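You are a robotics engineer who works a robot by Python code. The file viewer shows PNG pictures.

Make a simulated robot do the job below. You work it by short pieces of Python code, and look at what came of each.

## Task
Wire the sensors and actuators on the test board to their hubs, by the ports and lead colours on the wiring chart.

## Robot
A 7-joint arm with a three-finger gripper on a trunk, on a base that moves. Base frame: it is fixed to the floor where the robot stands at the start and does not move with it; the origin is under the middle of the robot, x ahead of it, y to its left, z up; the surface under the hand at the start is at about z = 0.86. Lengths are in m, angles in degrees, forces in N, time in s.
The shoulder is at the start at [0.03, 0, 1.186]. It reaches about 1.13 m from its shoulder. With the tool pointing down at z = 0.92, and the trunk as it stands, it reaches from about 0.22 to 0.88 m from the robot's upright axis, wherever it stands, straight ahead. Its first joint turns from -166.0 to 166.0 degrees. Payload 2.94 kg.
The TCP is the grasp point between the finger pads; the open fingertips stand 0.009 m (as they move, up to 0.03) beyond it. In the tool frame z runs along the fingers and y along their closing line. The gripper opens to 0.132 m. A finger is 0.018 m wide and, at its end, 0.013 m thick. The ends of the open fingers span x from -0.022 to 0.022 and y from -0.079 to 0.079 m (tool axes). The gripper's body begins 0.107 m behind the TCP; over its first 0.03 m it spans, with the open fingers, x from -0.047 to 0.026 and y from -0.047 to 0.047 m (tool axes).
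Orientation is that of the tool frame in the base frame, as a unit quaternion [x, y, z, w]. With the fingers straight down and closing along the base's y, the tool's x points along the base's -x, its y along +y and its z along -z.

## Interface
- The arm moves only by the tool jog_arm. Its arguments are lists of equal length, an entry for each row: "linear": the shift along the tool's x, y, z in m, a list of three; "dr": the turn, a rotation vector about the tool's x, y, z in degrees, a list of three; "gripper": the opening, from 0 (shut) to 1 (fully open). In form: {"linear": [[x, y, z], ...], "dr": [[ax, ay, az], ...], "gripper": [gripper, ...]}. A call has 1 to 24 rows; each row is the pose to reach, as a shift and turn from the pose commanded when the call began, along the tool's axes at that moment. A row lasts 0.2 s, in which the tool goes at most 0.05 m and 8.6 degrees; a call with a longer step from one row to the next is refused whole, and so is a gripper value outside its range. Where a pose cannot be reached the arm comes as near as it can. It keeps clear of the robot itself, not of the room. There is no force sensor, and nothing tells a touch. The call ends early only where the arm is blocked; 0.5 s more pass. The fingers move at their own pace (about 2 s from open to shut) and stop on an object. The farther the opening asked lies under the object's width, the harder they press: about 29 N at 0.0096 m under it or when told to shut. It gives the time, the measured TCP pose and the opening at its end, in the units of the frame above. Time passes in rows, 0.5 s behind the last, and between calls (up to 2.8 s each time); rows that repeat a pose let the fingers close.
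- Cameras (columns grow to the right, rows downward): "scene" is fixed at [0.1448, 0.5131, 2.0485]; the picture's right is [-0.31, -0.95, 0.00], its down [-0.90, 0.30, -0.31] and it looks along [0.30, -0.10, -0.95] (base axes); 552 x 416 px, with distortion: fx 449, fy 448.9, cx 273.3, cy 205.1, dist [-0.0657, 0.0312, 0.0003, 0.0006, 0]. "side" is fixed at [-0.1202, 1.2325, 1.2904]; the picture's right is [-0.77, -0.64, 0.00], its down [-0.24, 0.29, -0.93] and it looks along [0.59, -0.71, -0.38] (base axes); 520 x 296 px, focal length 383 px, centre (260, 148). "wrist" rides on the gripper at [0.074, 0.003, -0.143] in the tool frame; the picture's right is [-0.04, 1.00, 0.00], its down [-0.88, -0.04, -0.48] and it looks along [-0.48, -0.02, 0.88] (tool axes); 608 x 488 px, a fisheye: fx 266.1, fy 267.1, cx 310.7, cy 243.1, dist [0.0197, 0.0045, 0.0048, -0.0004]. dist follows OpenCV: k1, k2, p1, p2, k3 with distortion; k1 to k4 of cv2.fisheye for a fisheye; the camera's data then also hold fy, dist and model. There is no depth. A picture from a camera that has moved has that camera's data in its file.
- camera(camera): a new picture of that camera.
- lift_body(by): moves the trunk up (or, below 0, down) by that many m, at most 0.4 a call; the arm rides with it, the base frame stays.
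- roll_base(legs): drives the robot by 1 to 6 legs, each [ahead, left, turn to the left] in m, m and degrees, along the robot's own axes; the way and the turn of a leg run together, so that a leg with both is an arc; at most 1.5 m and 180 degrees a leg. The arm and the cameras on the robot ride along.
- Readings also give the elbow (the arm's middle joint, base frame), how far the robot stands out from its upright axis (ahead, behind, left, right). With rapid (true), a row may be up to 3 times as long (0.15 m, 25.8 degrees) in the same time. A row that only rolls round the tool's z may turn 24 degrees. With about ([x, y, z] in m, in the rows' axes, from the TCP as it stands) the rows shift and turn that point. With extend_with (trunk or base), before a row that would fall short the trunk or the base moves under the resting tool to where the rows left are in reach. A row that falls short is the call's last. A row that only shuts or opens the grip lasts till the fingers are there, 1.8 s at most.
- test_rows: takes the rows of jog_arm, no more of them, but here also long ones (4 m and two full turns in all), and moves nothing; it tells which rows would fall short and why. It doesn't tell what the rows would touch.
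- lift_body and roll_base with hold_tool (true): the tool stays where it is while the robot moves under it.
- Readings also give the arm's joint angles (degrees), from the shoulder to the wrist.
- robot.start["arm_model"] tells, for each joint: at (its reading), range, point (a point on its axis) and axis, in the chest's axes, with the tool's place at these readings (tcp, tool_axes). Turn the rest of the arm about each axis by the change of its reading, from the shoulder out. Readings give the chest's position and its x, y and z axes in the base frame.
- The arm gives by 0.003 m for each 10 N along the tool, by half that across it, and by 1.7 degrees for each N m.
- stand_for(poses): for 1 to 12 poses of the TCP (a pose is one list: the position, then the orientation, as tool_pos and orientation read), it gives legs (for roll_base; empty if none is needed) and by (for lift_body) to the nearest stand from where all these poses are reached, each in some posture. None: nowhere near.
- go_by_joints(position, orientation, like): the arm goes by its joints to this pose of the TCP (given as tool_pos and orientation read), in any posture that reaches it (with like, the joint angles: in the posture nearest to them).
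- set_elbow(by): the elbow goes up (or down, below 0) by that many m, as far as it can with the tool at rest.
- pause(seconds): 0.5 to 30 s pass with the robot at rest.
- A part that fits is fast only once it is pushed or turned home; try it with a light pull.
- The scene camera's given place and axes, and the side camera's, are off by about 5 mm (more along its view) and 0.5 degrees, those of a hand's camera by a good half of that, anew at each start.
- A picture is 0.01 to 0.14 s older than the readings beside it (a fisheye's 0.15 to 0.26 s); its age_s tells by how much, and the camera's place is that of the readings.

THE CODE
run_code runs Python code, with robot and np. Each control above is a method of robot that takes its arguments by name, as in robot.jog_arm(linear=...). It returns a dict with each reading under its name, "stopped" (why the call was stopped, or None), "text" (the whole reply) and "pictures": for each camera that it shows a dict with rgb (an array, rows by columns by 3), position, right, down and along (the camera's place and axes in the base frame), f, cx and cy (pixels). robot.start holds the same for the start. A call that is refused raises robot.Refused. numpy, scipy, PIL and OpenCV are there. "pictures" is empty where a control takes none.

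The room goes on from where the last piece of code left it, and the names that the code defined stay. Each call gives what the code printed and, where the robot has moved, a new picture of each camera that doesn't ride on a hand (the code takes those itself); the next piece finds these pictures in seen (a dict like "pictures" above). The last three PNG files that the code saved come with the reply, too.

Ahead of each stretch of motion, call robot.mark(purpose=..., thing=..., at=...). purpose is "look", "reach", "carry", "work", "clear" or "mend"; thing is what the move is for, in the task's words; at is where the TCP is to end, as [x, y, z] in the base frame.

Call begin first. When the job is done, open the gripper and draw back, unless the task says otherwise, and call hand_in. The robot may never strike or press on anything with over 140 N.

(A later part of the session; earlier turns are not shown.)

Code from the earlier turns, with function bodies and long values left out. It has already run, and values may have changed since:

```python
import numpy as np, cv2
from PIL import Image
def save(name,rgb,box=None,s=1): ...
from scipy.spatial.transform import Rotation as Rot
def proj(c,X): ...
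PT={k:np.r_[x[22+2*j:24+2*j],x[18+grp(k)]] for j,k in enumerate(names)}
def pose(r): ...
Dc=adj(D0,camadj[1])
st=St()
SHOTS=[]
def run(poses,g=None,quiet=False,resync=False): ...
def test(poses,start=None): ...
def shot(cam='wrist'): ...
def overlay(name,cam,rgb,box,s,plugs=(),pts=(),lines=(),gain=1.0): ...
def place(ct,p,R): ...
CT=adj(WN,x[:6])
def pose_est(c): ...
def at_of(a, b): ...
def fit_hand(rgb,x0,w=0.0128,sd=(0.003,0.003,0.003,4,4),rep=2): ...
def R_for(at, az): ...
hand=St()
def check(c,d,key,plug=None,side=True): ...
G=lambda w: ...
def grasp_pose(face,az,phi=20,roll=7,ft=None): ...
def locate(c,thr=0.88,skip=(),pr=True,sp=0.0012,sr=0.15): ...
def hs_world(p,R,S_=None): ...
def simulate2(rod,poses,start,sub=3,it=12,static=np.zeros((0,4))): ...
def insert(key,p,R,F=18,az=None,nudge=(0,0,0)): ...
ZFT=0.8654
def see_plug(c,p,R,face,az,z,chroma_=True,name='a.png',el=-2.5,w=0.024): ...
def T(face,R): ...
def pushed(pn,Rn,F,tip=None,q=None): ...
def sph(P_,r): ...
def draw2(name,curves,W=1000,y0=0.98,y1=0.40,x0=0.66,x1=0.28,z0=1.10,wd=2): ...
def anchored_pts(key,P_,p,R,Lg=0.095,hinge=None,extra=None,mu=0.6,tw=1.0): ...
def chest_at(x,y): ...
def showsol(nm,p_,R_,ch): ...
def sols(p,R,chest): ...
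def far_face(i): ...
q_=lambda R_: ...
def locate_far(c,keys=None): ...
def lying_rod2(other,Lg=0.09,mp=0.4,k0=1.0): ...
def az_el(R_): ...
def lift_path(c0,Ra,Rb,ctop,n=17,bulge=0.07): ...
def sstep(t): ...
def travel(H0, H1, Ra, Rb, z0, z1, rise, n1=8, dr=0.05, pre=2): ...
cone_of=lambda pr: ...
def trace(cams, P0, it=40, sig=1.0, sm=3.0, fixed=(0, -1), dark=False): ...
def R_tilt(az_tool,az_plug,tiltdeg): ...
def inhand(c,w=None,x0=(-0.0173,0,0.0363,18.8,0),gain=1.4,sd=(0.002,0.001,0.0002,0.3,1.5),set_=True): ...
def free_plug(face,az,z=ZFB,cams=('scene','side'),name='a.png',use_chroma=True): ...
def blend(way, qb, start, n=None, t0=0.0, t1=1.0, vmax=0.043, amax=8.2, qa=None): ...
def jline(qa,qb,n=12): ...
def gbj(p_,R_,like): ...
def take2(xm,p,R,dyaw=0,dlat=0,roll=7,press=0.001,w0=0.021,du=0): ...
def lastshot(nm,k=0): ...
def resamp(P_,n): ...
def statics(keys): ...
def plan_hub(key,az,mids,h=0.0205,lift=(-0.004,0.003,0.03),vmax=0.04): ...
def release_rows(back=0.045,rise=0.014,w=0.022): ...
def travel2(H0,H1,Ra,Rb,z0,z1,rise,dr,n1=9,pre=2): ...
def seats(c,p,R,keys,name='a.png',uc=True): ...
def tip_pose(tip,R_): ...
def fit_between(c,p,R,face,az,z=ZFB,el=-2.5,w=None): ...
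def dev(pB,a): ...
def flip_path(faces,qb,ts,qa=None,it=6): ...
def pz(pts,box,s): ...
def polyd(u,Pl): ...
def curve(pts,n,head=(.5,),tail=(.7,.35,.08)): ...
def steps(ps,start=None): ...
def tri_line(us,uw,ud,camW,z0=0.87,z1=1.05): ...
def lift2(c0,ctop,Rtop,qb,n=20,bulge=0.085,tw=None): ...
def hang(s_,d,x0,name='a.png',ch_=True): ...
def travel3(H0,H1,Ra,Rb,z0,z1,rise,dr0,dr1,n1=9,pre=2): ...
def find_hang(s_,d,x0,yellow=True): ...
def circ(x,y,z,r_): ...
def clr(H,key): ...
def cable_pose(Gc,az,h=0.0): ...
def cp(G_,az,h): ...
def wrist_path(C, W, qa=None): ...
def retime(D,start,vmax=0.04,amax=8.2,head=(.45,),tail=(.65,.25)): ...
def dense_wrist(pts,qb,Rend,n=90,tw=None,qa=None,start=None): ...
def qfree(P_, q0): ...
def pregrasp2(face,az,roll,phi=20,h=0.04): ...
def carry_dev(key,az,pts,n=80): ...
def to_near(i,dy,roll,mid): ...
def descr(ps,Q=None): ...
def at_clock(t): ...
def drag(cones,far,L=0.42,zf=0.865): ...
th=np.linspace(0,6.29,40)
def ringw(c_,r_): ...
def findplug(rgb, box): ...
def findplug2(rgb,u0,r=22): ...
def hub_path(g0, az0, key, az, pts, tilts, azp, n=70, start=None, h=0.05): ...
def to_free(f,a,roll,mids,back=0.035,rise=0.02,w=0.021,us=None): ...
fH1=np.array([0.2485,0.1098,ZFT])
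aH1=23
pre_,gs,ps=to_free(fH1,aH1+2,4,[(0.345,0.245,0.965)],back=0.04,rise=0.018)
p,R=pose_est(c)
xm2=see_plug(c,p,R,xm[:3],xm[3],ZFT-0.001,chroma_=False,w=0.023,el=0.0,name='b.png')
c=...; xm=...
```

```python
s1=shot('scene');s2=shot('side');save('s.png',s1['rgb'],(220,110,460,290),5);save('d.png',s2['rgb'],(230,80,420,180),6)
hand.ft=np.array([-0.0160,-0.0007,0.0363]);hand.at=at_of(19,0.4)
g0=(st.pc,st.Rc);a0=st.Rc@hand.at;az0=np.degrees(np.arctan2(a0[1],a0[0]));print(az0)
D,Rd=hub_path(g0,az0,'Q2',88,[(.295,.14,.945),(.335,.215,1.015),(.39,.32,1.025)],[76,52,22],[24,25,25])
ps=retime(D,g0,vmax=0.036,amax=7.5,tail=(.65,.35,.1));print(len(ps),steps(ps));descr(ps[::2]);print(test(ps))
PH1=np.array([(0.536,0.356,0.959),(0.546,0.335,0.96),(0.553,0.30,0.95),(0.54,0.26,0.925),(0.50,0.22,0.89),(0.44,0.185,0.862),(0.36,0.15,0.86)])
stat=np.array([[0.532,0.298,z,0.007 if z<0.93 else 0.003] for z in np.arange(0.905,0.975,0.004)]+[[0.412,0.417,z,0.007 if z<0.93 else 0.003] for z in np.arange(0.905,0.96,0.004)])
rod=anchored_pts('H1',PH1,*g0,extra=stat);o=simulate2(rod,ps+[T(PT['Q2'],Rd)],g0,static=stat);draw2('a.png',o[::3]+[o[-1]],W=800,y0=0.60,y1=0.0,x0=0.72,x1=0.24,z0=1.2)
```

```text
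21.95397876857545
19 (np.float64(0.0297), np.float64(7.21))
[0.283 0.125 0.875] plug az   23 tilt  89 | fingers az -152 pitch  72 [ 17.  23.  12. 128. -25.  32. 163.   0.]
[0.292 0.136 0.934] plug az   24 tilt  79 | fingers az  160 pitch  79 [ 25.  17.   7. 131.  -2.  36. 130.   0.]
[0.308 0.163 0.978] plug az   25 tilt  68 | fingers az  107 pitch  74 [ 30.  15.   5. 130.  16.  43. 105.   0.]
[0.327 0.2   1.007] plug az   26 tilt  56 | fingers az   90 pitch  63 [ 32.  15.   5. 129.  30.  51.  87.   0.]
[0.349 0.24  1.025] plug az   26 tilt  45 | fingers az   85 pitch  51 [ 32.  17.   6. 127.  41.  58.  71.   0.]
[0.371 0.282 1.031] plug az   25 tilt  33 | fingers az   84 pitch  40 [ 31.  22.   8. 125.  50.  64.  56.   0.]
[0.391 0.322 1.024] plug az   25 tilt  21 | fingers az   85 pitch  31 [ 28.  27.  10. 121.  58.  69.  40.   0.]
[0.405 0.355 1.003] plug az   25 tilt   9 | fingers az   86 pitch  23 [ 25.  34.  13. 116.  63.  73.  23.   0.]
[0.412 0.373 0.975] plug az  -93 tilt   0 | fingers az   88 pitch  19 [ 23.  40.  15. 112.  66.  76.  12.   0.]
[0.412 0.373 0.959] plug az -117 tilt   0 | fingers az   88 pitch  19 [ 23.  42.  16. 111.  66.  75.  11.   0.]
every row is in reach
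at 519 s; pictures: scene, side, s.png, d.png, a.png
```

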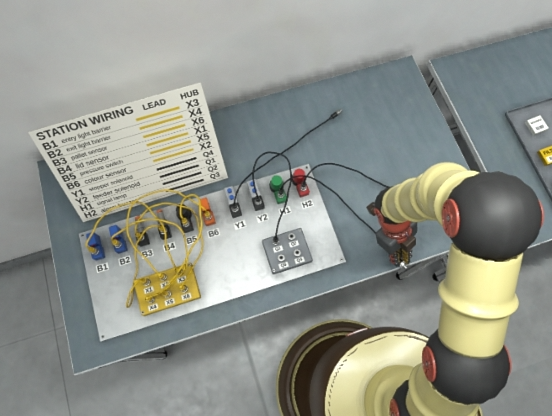

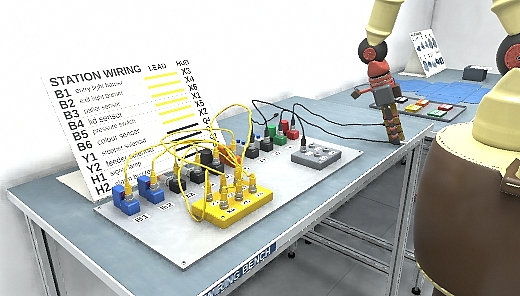

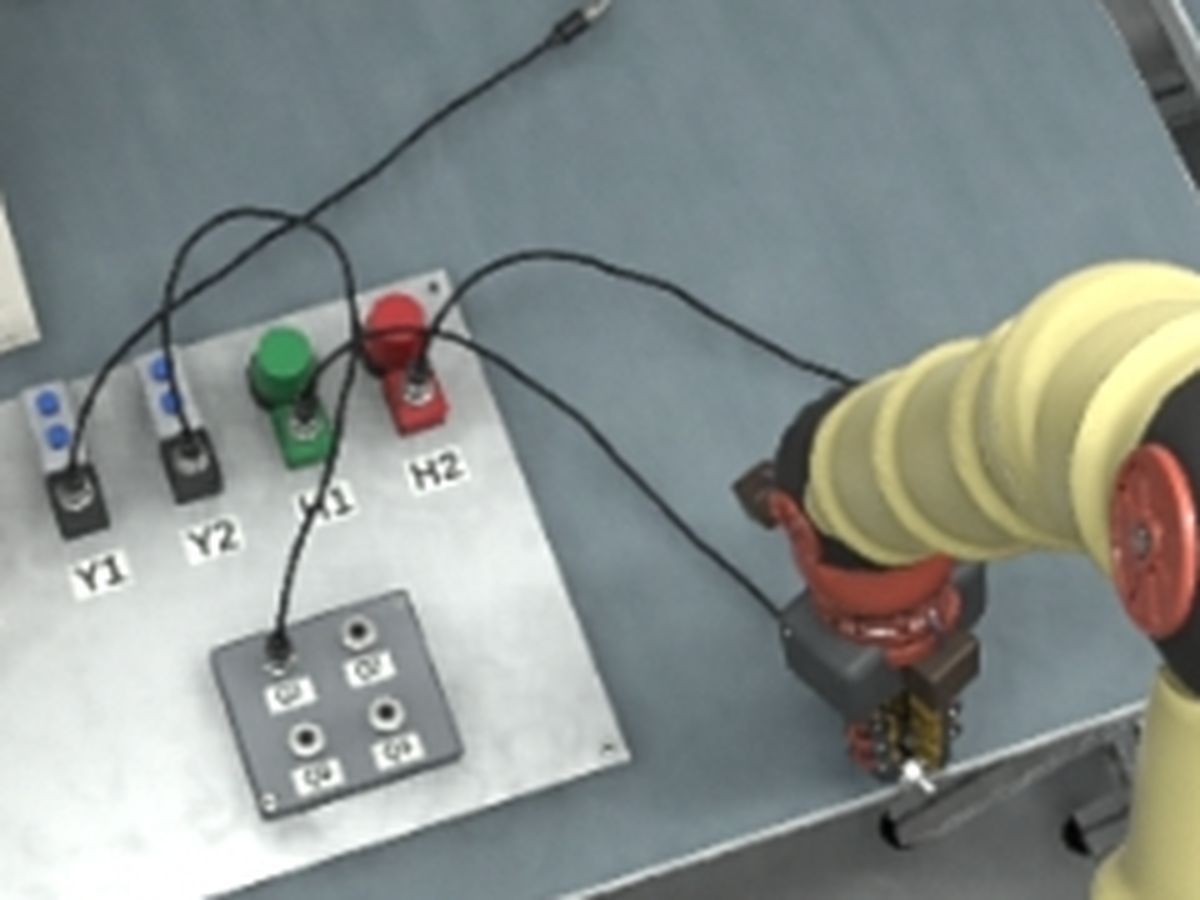

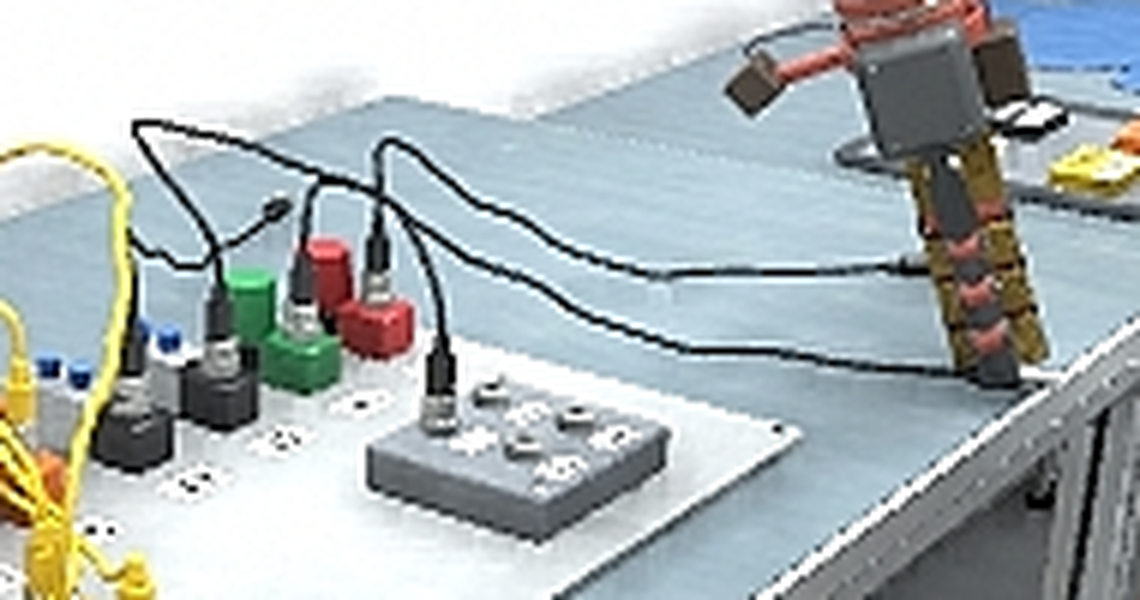

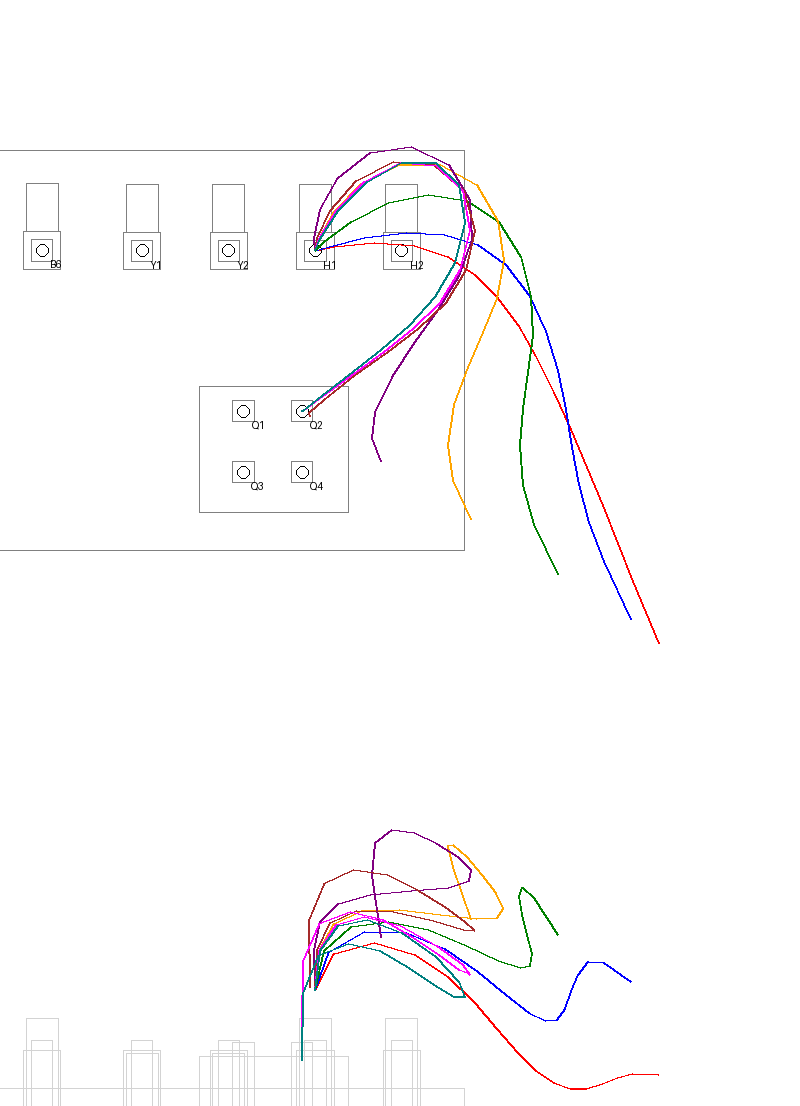

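```python
D,Rd=hub_path(g0,az0,'Q2',88,[(.295,.14,.93),(.335,.215,.982),(.39,.32,.997)],[78,53,21],[24,25,25],h=0.042)
ps=retime(D,g0,vmax=0.036,amax=7.5,tail=(.65,.35,.1));print(len(ps),steps(ps));t_=test(ps);print(t_)
print('lowest hand point',[round((hs_world(*x)[:,2]-hs_world(*x)[:,3]).min(),3) for x in ps[::2]])
if t_.startswith('every'):
    robot.mark(purpose='carry',thing="H1's black lead to hub port Q2",at=ps[-1][0].tolist())
    r=run(ps);c=shot();d=shot('side')
    x=inhand(c,x0=(-0.0160,-0.0007,0.0363,19.0,0.4),gain=1.8,set_=False,sd=(0.002,0.001,0.0004,1.0,1.5))
    p,R=check(c,d,'Q2');save('w.png',c['rgb'],None,2)
```

```text
19 (np.float64(0.0272), np.float64(7.1))
every row is in reach
lowest hand point [np.float64(0.87), np.float64(0.92), np.float64(0.948), np.float64(0.957), np.float64(0.962), np.float64(0.964), np.float64(0.959), np.float64(0.948), np.float64(0.935), np.float64(0.92)]
t 526.2 p [0.4112 0.3433 0.9505] err mm [-0.1 -0.9  1.6] deg [0.19 0.07 0.23] w 0.0127 q [23.2, 39.9, 19.3, 109.2, 65.6, 75.7, 10.4] chest z 1.1844
in hand [-0.0158 -0.0006  0.0364 18.5494  0.6114] 25.0
  locate ['Q2', 'Q3'] d mm [ 1.  -0.4 -0.7] deg [ 0.03  0.03 -0.17] max res px 0.19 | true-cmd [ 0.2 -1.3  0.2] [ 0.21  0.02 -0.01]
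tip-socket mm [ 0.1 -1.2 11.4] axis [ 0.  -0.2]
at 527 s; pictures: scene, side, a.png, b.png, w.png
```

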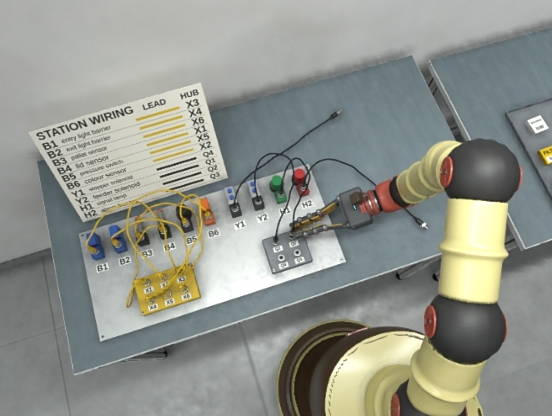

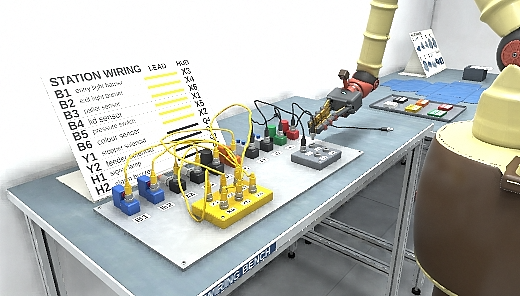

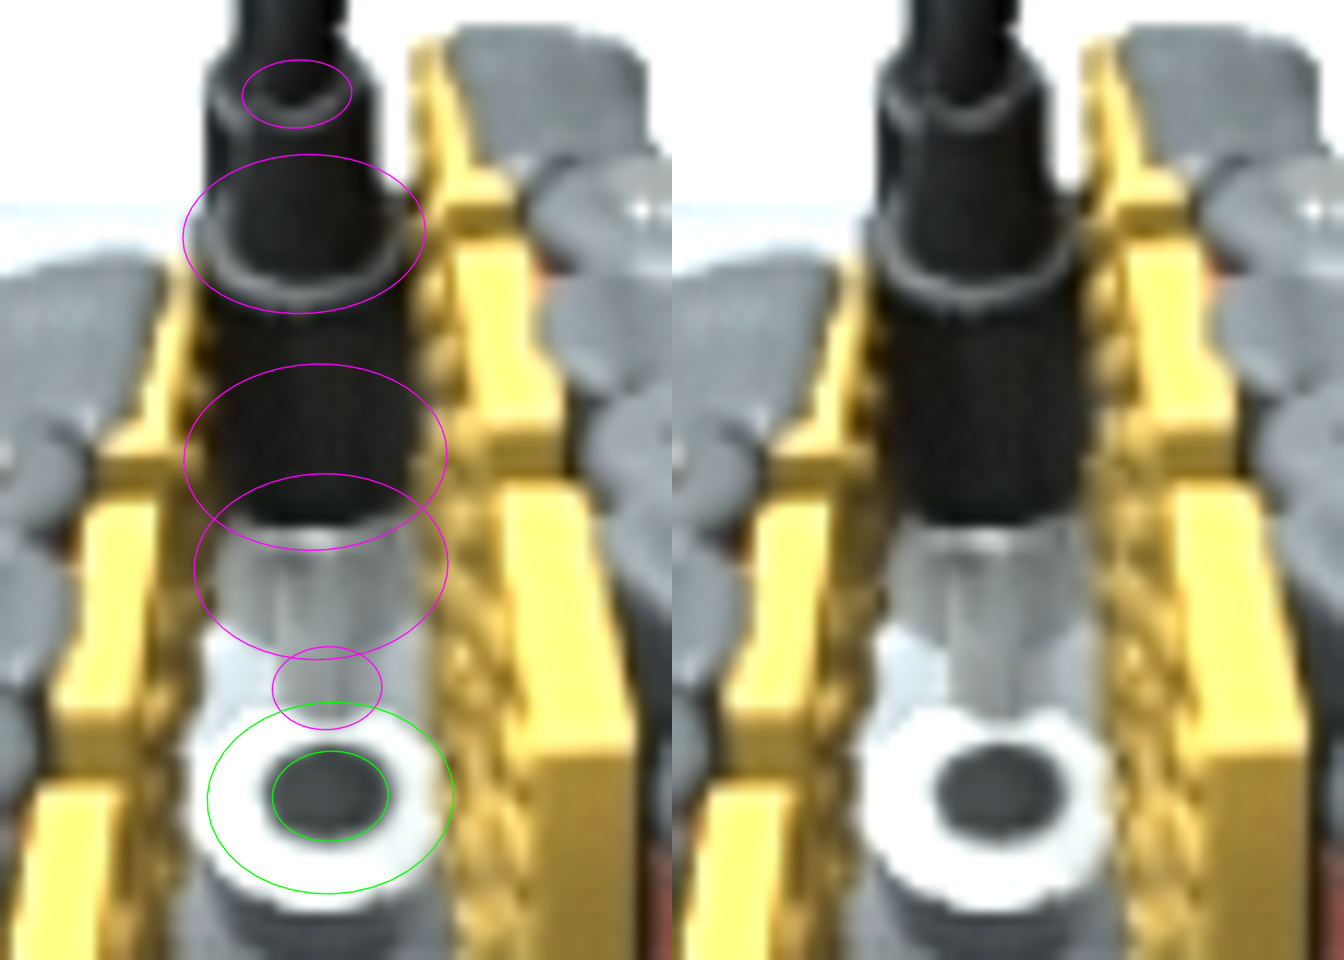

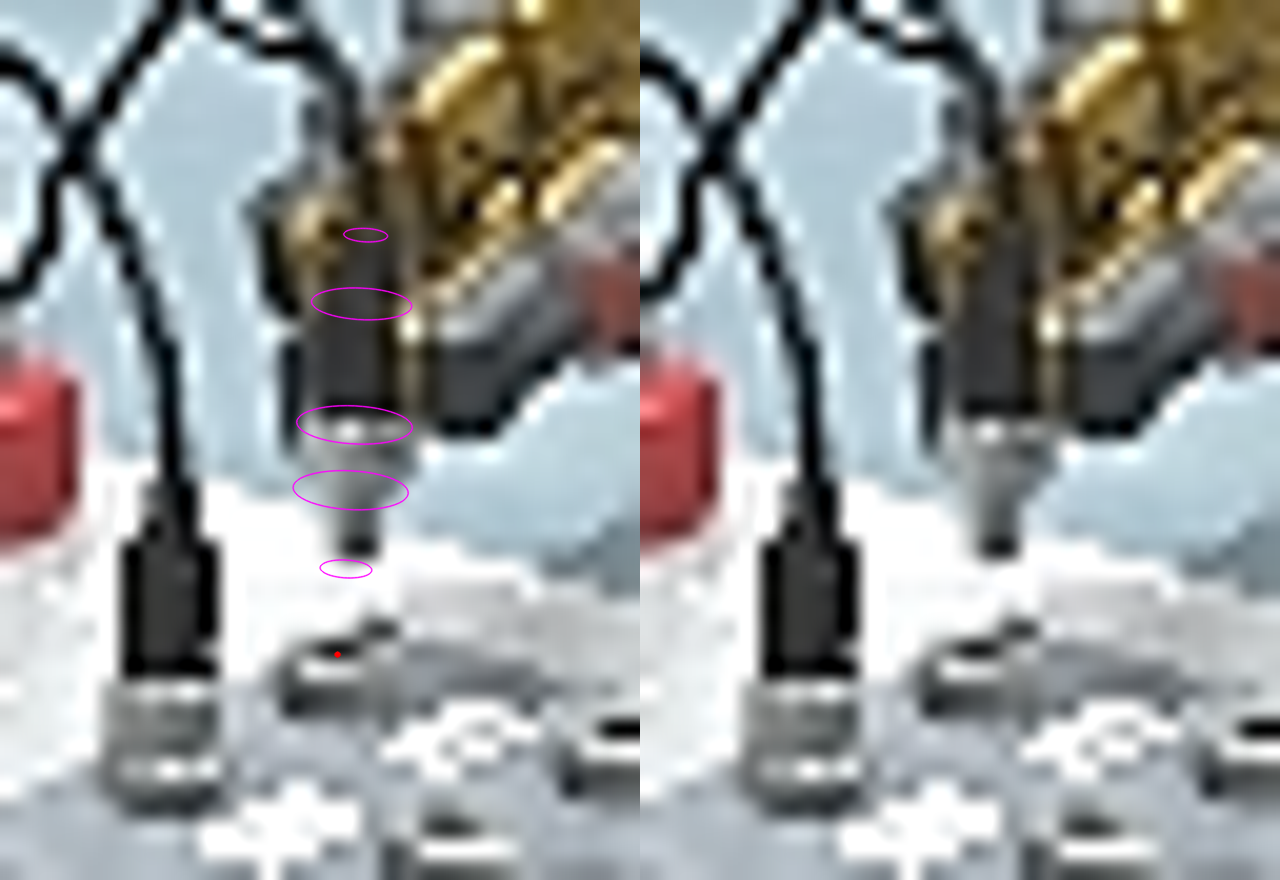

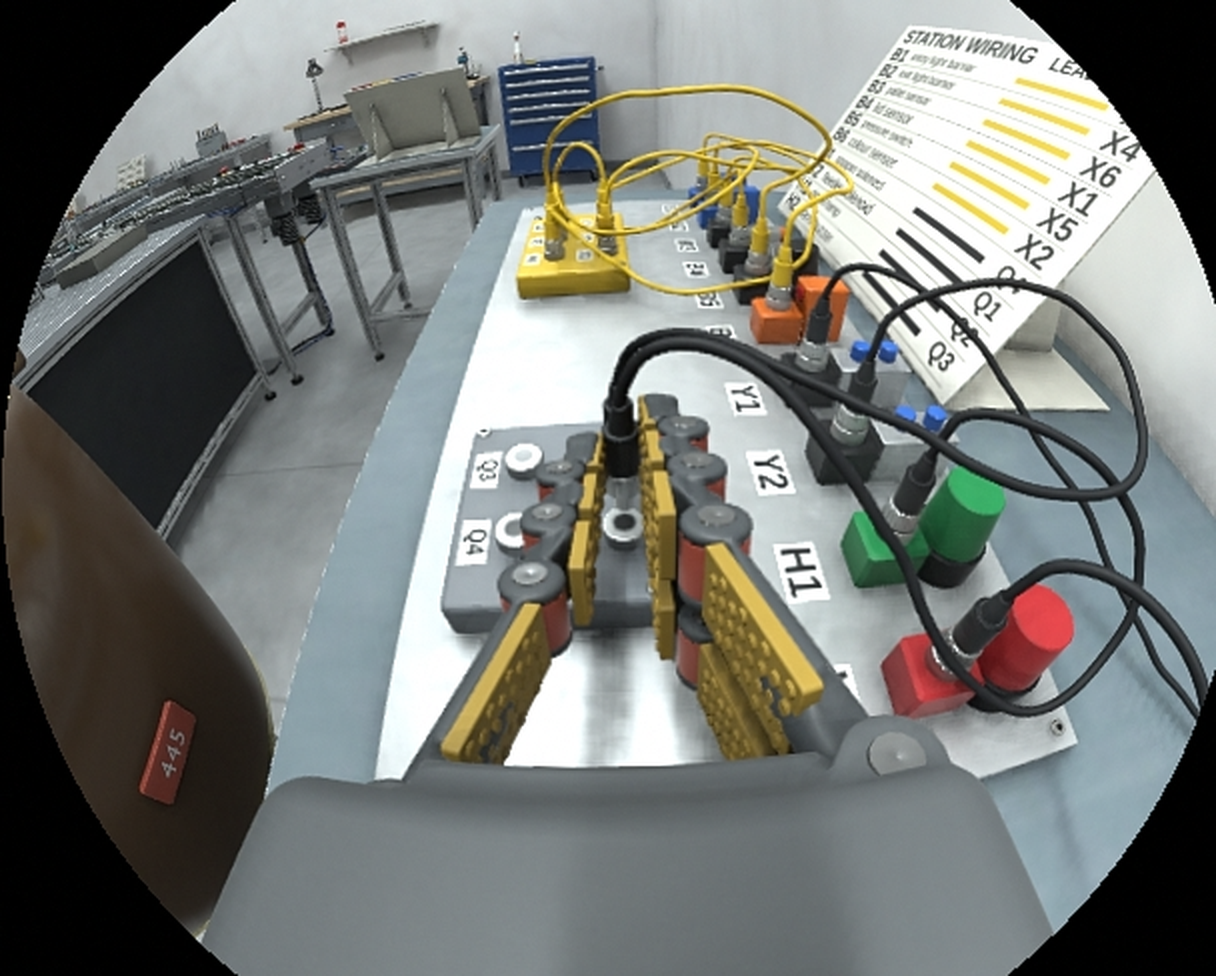

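```python
W=[(i,s) for i,s in enumerate(SHOTS) if s['name']=='wrist' and s['r']['width']<0.015 and s['r']['clock']>355 and pose(s['r'])[0][2]<0.9]
ims=[]
for i,s in W:
    x_,e=fit_hand(s['rgb'],np.array([-0.017,-0.0003,0.0363,19,0]),w=s['r']['width'],sd=(0.002,0.001,0.003,3,1.5))
    print(i,s['r']['clock'],np.round(x_[:3]*1e3,1),np.round(x_[3:],1),round(e,1))
    ims.append(overlay(None,CT,s['rgb'],(298,198,326,262),10,gain=2.0))
Image.fromarray(np.hstack(ims)).save('a.png')
seats(c,p,R,['Y1','Y2','H1','H2'],name='b.png')
```

```text
278 359.5 [-18.5  -0.7  39.8] [18.4 -0.3] 15.5
287 379.6 [-18.7  -0.5  40.2] [19.3 -0.3] 16.0
302 399.4 [-16.6  -0.1  37.6] [19.8 -2. ] 16.3
325 447.0 [-16.5  -0.6  38. ] [21.7 -0.3] 16.9
341 475.0 [-16.9  -0.8  35.1] [20.2  1. ] 14.0
353 514.6 [-16.3  -0.6  36.3] [18.8  0.2] 13.1
Y1 gap mm -0.3 rms 21.2
Y2 gap mm 0.09 rms 27.2
H1 gap mm -0.56 rms 21.9
H2 gap mm -0.48 rms 23.5
at 527 s; pictures: a.png, b.png
```

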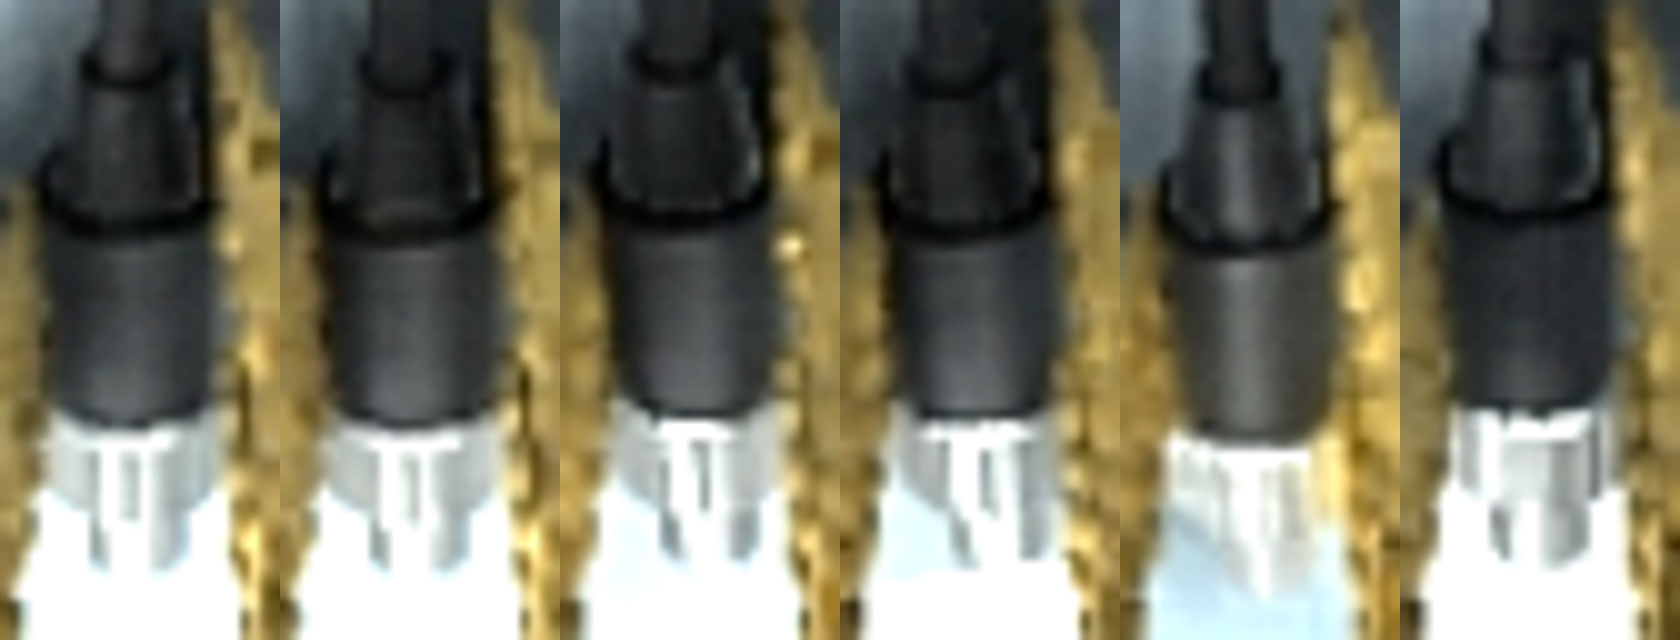

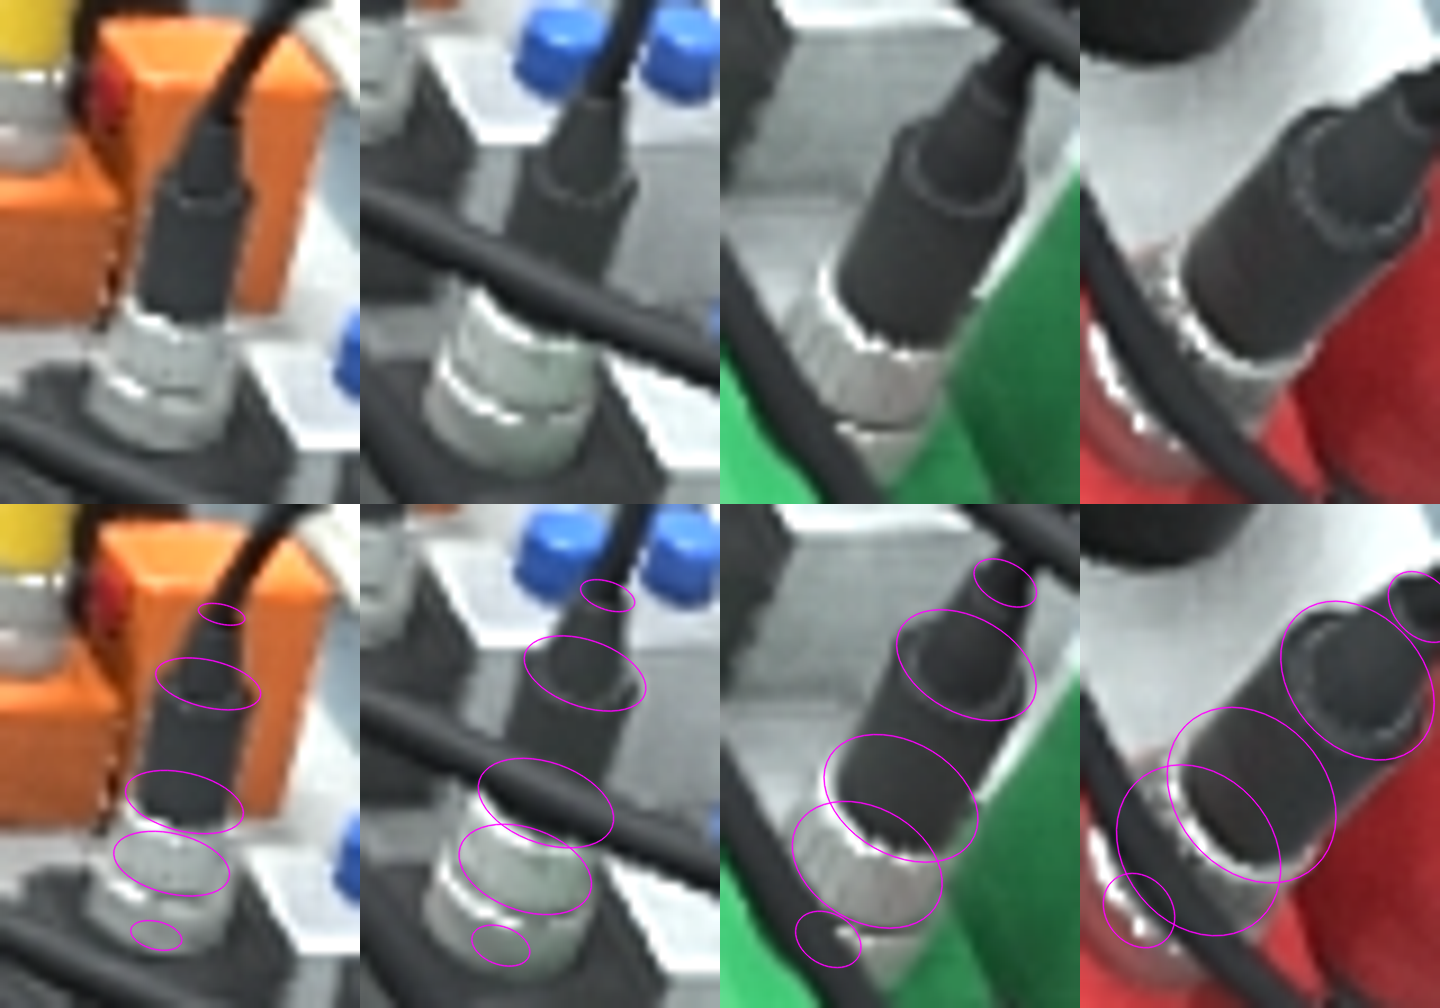

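```python
hand.ft=np.array([-0.0157,-0.0006,0.0361]);hand.at=at_of(19,0.4)
r=insert('Q2',p,R,F=13,az=88);cA=shot();d=shot('side');p,R=check(cA,d,'Q2')
```

```text
t 528.8 p [0.4104 0.3418 0.9299] err mm [-0.6 -3.3 11. ] deg [1.58 0.   0.2 ] w 0.0127 q [23.2, 42.9, 19.9, 106.7, 65.6, 75.5, 9.7] chest z 1.185
tilt change [-3.8 -0.9]
  locate ['Q3', 'Q4'] d mm [ 1.2 -0.9 -0.5] deg [ 0.01 -0.01 -0.03] max res px 0.1 | true-cmd [-0.  -4.6  9.9] [ 1.56 -0.03  0.23]
tip-socket mm [-0.4 -3.4 -8.5] axis [ 0.1 -0.5]
at 529 s; pictures: scene, side, a.png, b.png
```

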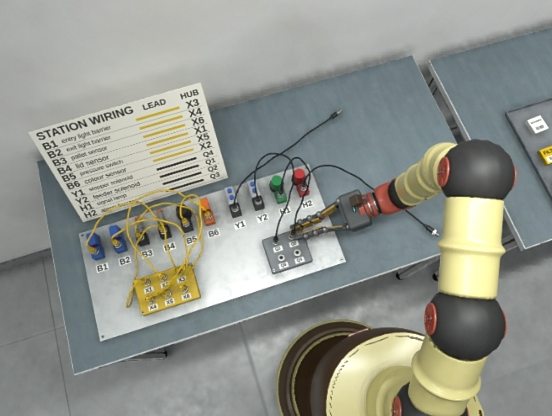

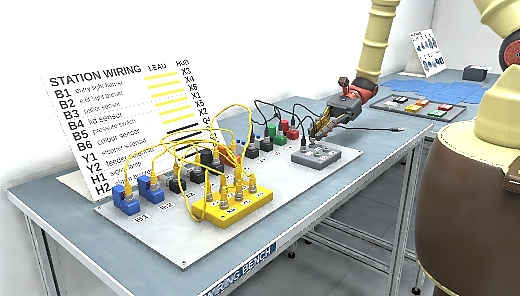

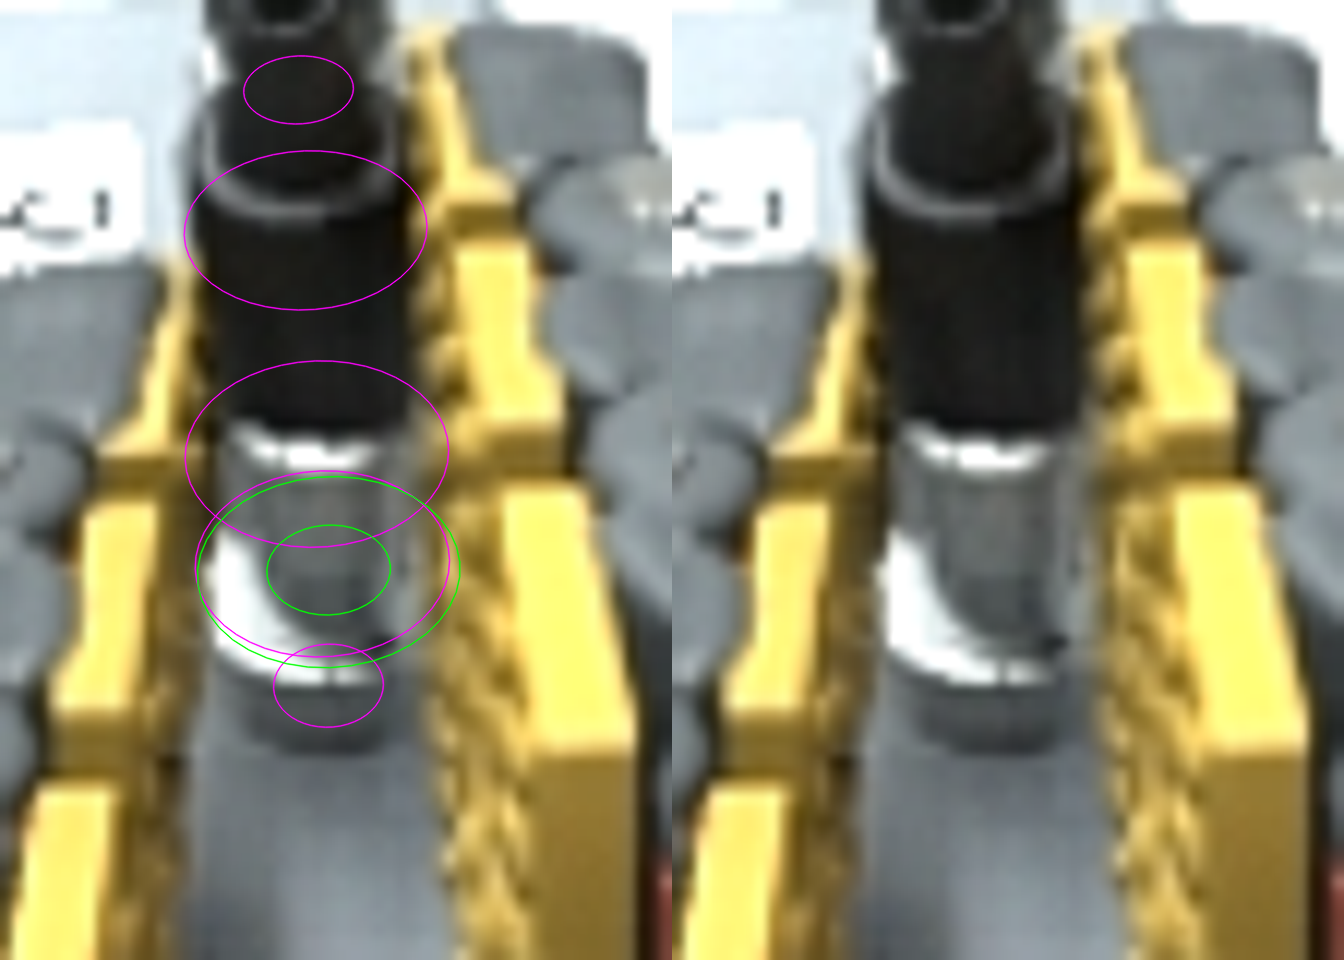

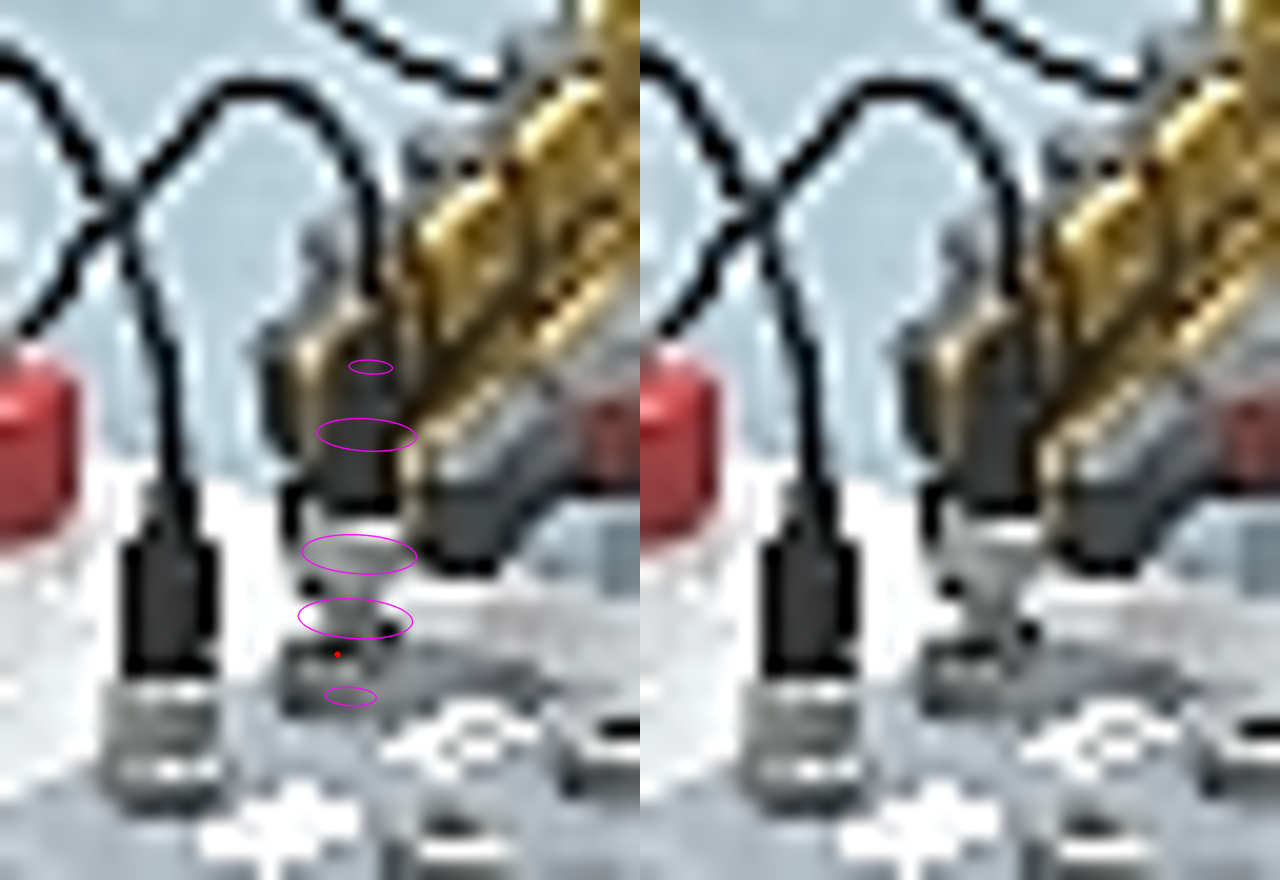

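```python
x=inhand(cA,x0=(-0.0095,-0.0003,0.0338,19.0,-1),gain=1.8,set_=False,sd=(0.003,0.001,0.002,2,2.5))
tip=x[:3]-0.013*at_of(*x[3:]);print('tip-socket',np.round((p+R@tip-PT['Q2'])*1e3,1),'axis',np.round(np.degrees((R@at_of(*x[3:]))[:2]),1))
cam=place(CT,p,R);ring=lambda r_:PT['Q2']+r_*np.c_[np.cos(th),np.sin(th),0*th]
a=overlay(None,CT,cA['rgb'],(295,222,331,262),20,[(x[:3],at_of(*x[3:]))],gain=2.2);b=overlay(None,cam,cA['rgb'],(295,222,331,262),20,lines=[ring(.004),ring(.0095)],gain=2.2)
Image.fromarray(np.hstack([a,b])).save('b.png')
u=proj(Dc,PT['Q2'])[0].astype(int);box=(u[0]-16,u[1]-32,u[0]+16,u[1]+12)
a=overlay(None,Dc,d['rgb'],box,20,[(p+R@x[:3],R@at_of(*x[3:]))],pts=[PT['Q2']]);b=overlay(None,Dc,d['rgb'],box,20);Image.fromarray(np.hstack([a,b])).save('c.png')
```

```text
in hand [-0.0109 -0.0001  0.0367 18.3674 -0.6426] 18.2
tip-socket [ 0.4 -1.5 -4.1] axis [-0.9  0.2]
at 529 s; pictures: a.png, b.png, c.png
```

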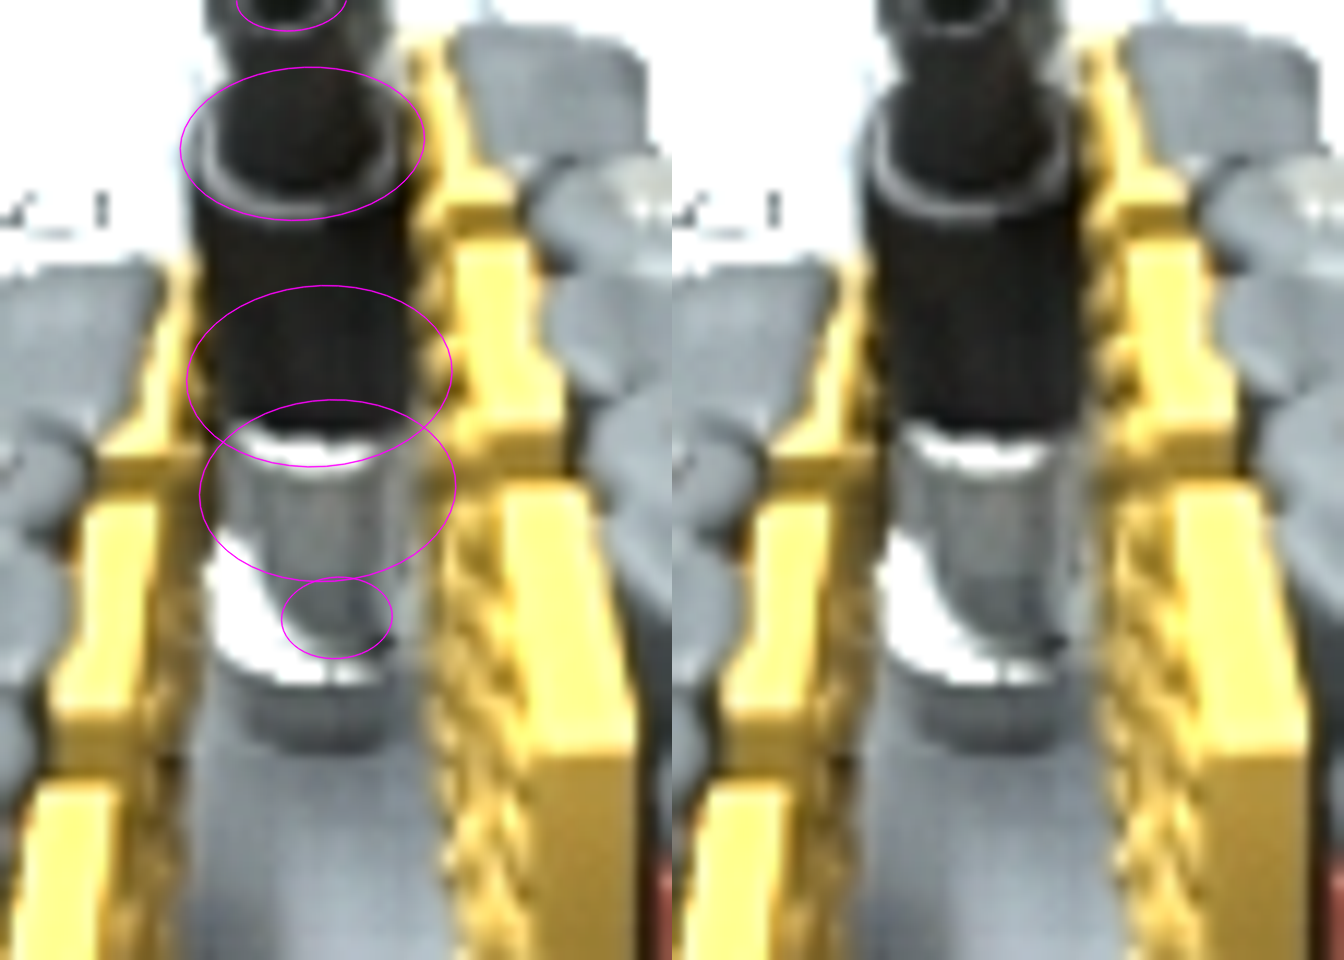

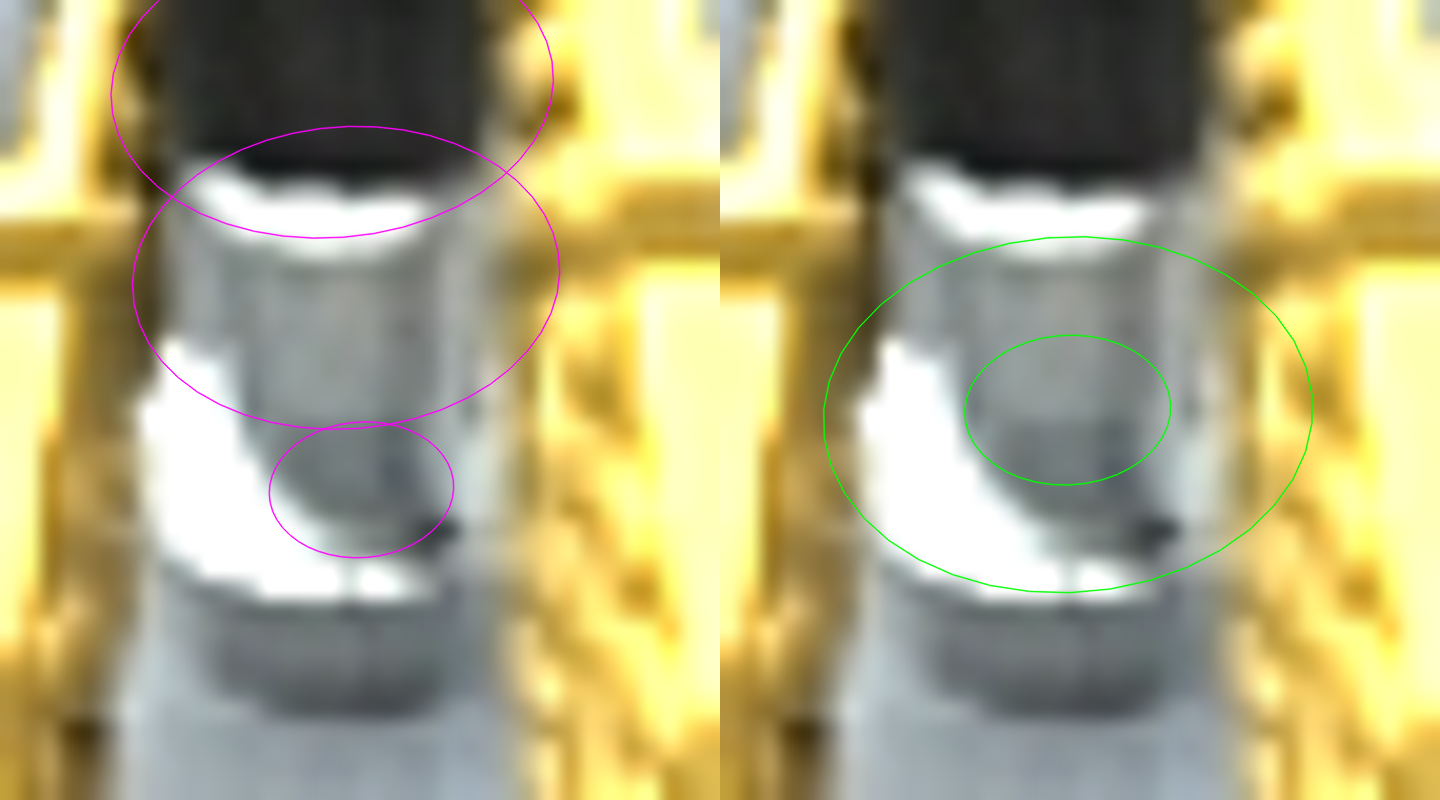

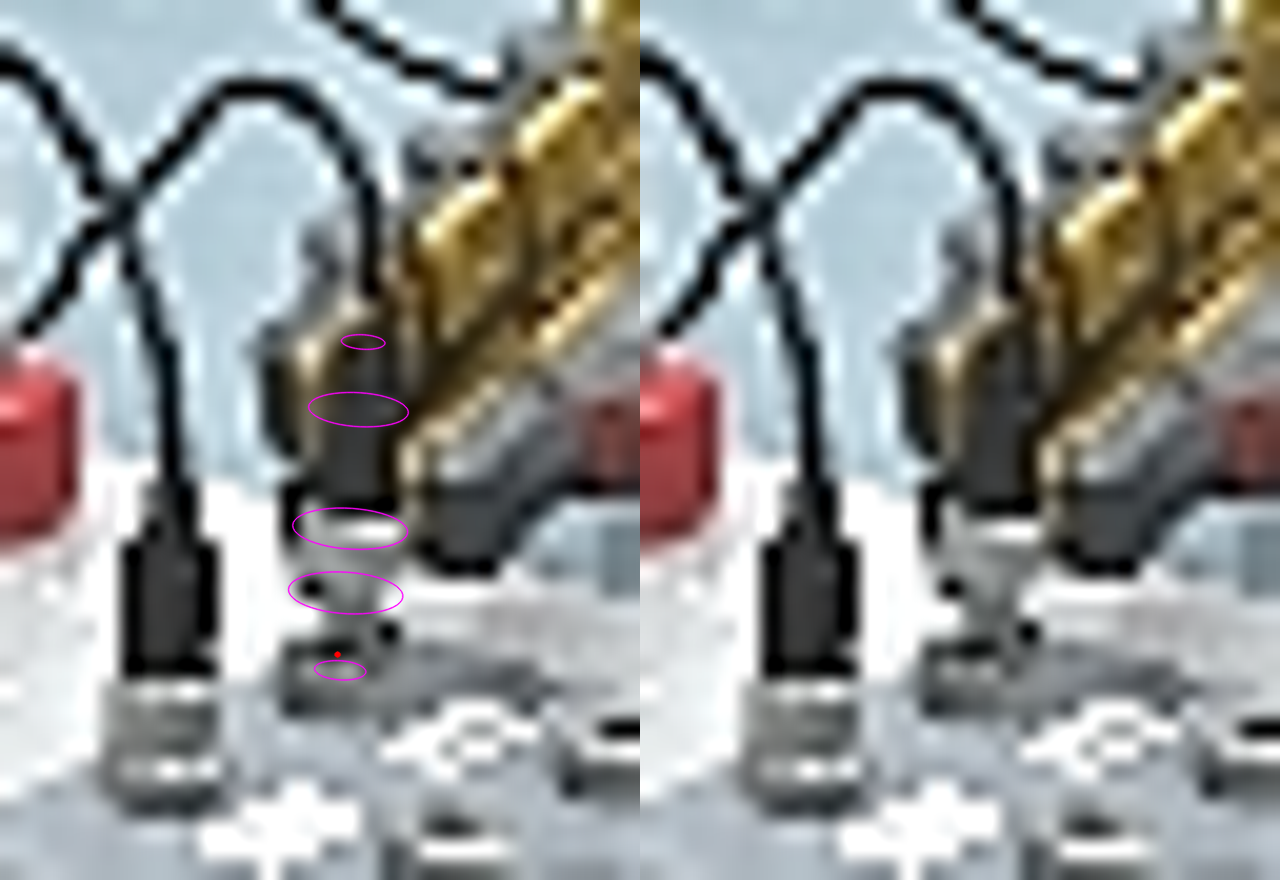

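```python
at_=at_of(18.8,-0.3)
# slide the fitted plug along the camera ray until its tip is on the ring's top
tip_t=x[:3]-0.013*at_of(*x[3:]);cpos=R.T@(cam['position']-p) if isinstance(cam,dict) and 'position' in cam else None
print(cpos)
ray=(cpos-tip_t)/np.linalg.norm(cpos-tip_t)
for s_ in(0.003,0.004,0.005,0.006):print(s_,np.round((p+R@(tip_t+ray*s_)-PT['Q2'])*1e3,1),np.round((tip_t+ray*s_+0.013*at_)*1e3,1))
```

```text
[ 0.0774  0.0035 -0.1416]
0.003 [ 0.4 -3.6 -1.9] [-9.5  0.1 34. ]
0.004 [ 0.4 -4.2 -1.2] [-9.   0.1 33.1]
0.005 [ 0.4 -4.9 -0.5] [-8.5  0.1 32.2]
0.006 [ 0.3 -5.6  0.3] [-8.   0.1 31.3]
at 529 s; pictures: none, as the robot has not moved
```

```python
hand.ft=np.array([-0.0088,0.0,0.0328]);hand.at=at_
tipt=hand.ft-0.013*hand.at
Rd=R_for(hand.at,88);offp=np.array([-0.0002,0.0013,-0.0002]);dR=Rot.from_rotvec(np.radians([-0.21,-0.02,0])).as_matrix()
at_h=lambda h,dy=0:(PT['Q2']+[0,dy,h]-Rd@tipt+offp,dR@Rd)
rows=[pushed(*at_h(0,-0.0035),6),at_h(0.002,-0.0035),at_h(0.004,-0.001),at_h(0.004),at_h(0.004)]
print(steps(rows),[np.round((x_[0]-st.pc)*1e3,1) for x_ in rows])
robot.mark(purpose='mend',thing="H1's plug, which missed the bore of Q2",at=(rows[-1][0]-offp).tolist())
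r=run(rows);c=shot();d=shot('side');p,R=locate(c)
print('tip-socket',np.round((p+R@tipt-PT['Q2'])*1e3,1))
cam=place(CT,p,R)
a=overlay(None,cam,c['rgb'],(295,222,331,266),20,[(p+R@hand.ft,R@hand.at)],lines=[ring(.004),ring(.0095)],gain=1.5);b=overlay(None,cam,c['rgb'],(295,222,331,266),20,gain=1.5)
Image.fromarray(np.hstack([a,b])).save('a.png')
a=overlay(None,Dc,d['rgb'],box,20,[(p+R@hand.ft,R@hand.at)],pts=[PT['Q2']]);b=overlay(None,Dc,d['rgb'],box,20);Image.fromarray(np.hstack([a,b])).save('b.png')
```

```text
(np.float64(0.0086), np.float64(0.94)) [array([-0.5, -2.4,  8.3]), array([-0.4, -2.2, 12.8]), array([-0.4,  0.3, 14.8]), array([-0.4,  1.3, 14.8]), array([-0.4,  1.3, 14.8])]
t 530.7 p [0.4106 0.3449 0.9345] err mm [ 0.  -1.5  0.8] deg [ 0.   -0.24  0.24] w 0.0127 q [23.1, 41.2, 20.1, 108.2, 66.0, 75.0, 9.8] chest z 1.1847
  locate ['Q3', 'Q4'] d mm [ 1.3 -0.3  0.2] deg [ 0.04 -0.01  0.01] max res px 0.12 | true-cmd [ 0.7 -2.5  1.2] [ 0.01 -0.24  0.13]
tip-socket [ 0.5 -1.3  4.9]
at 531 s; pictures: scene, side, a.png, b.png
```

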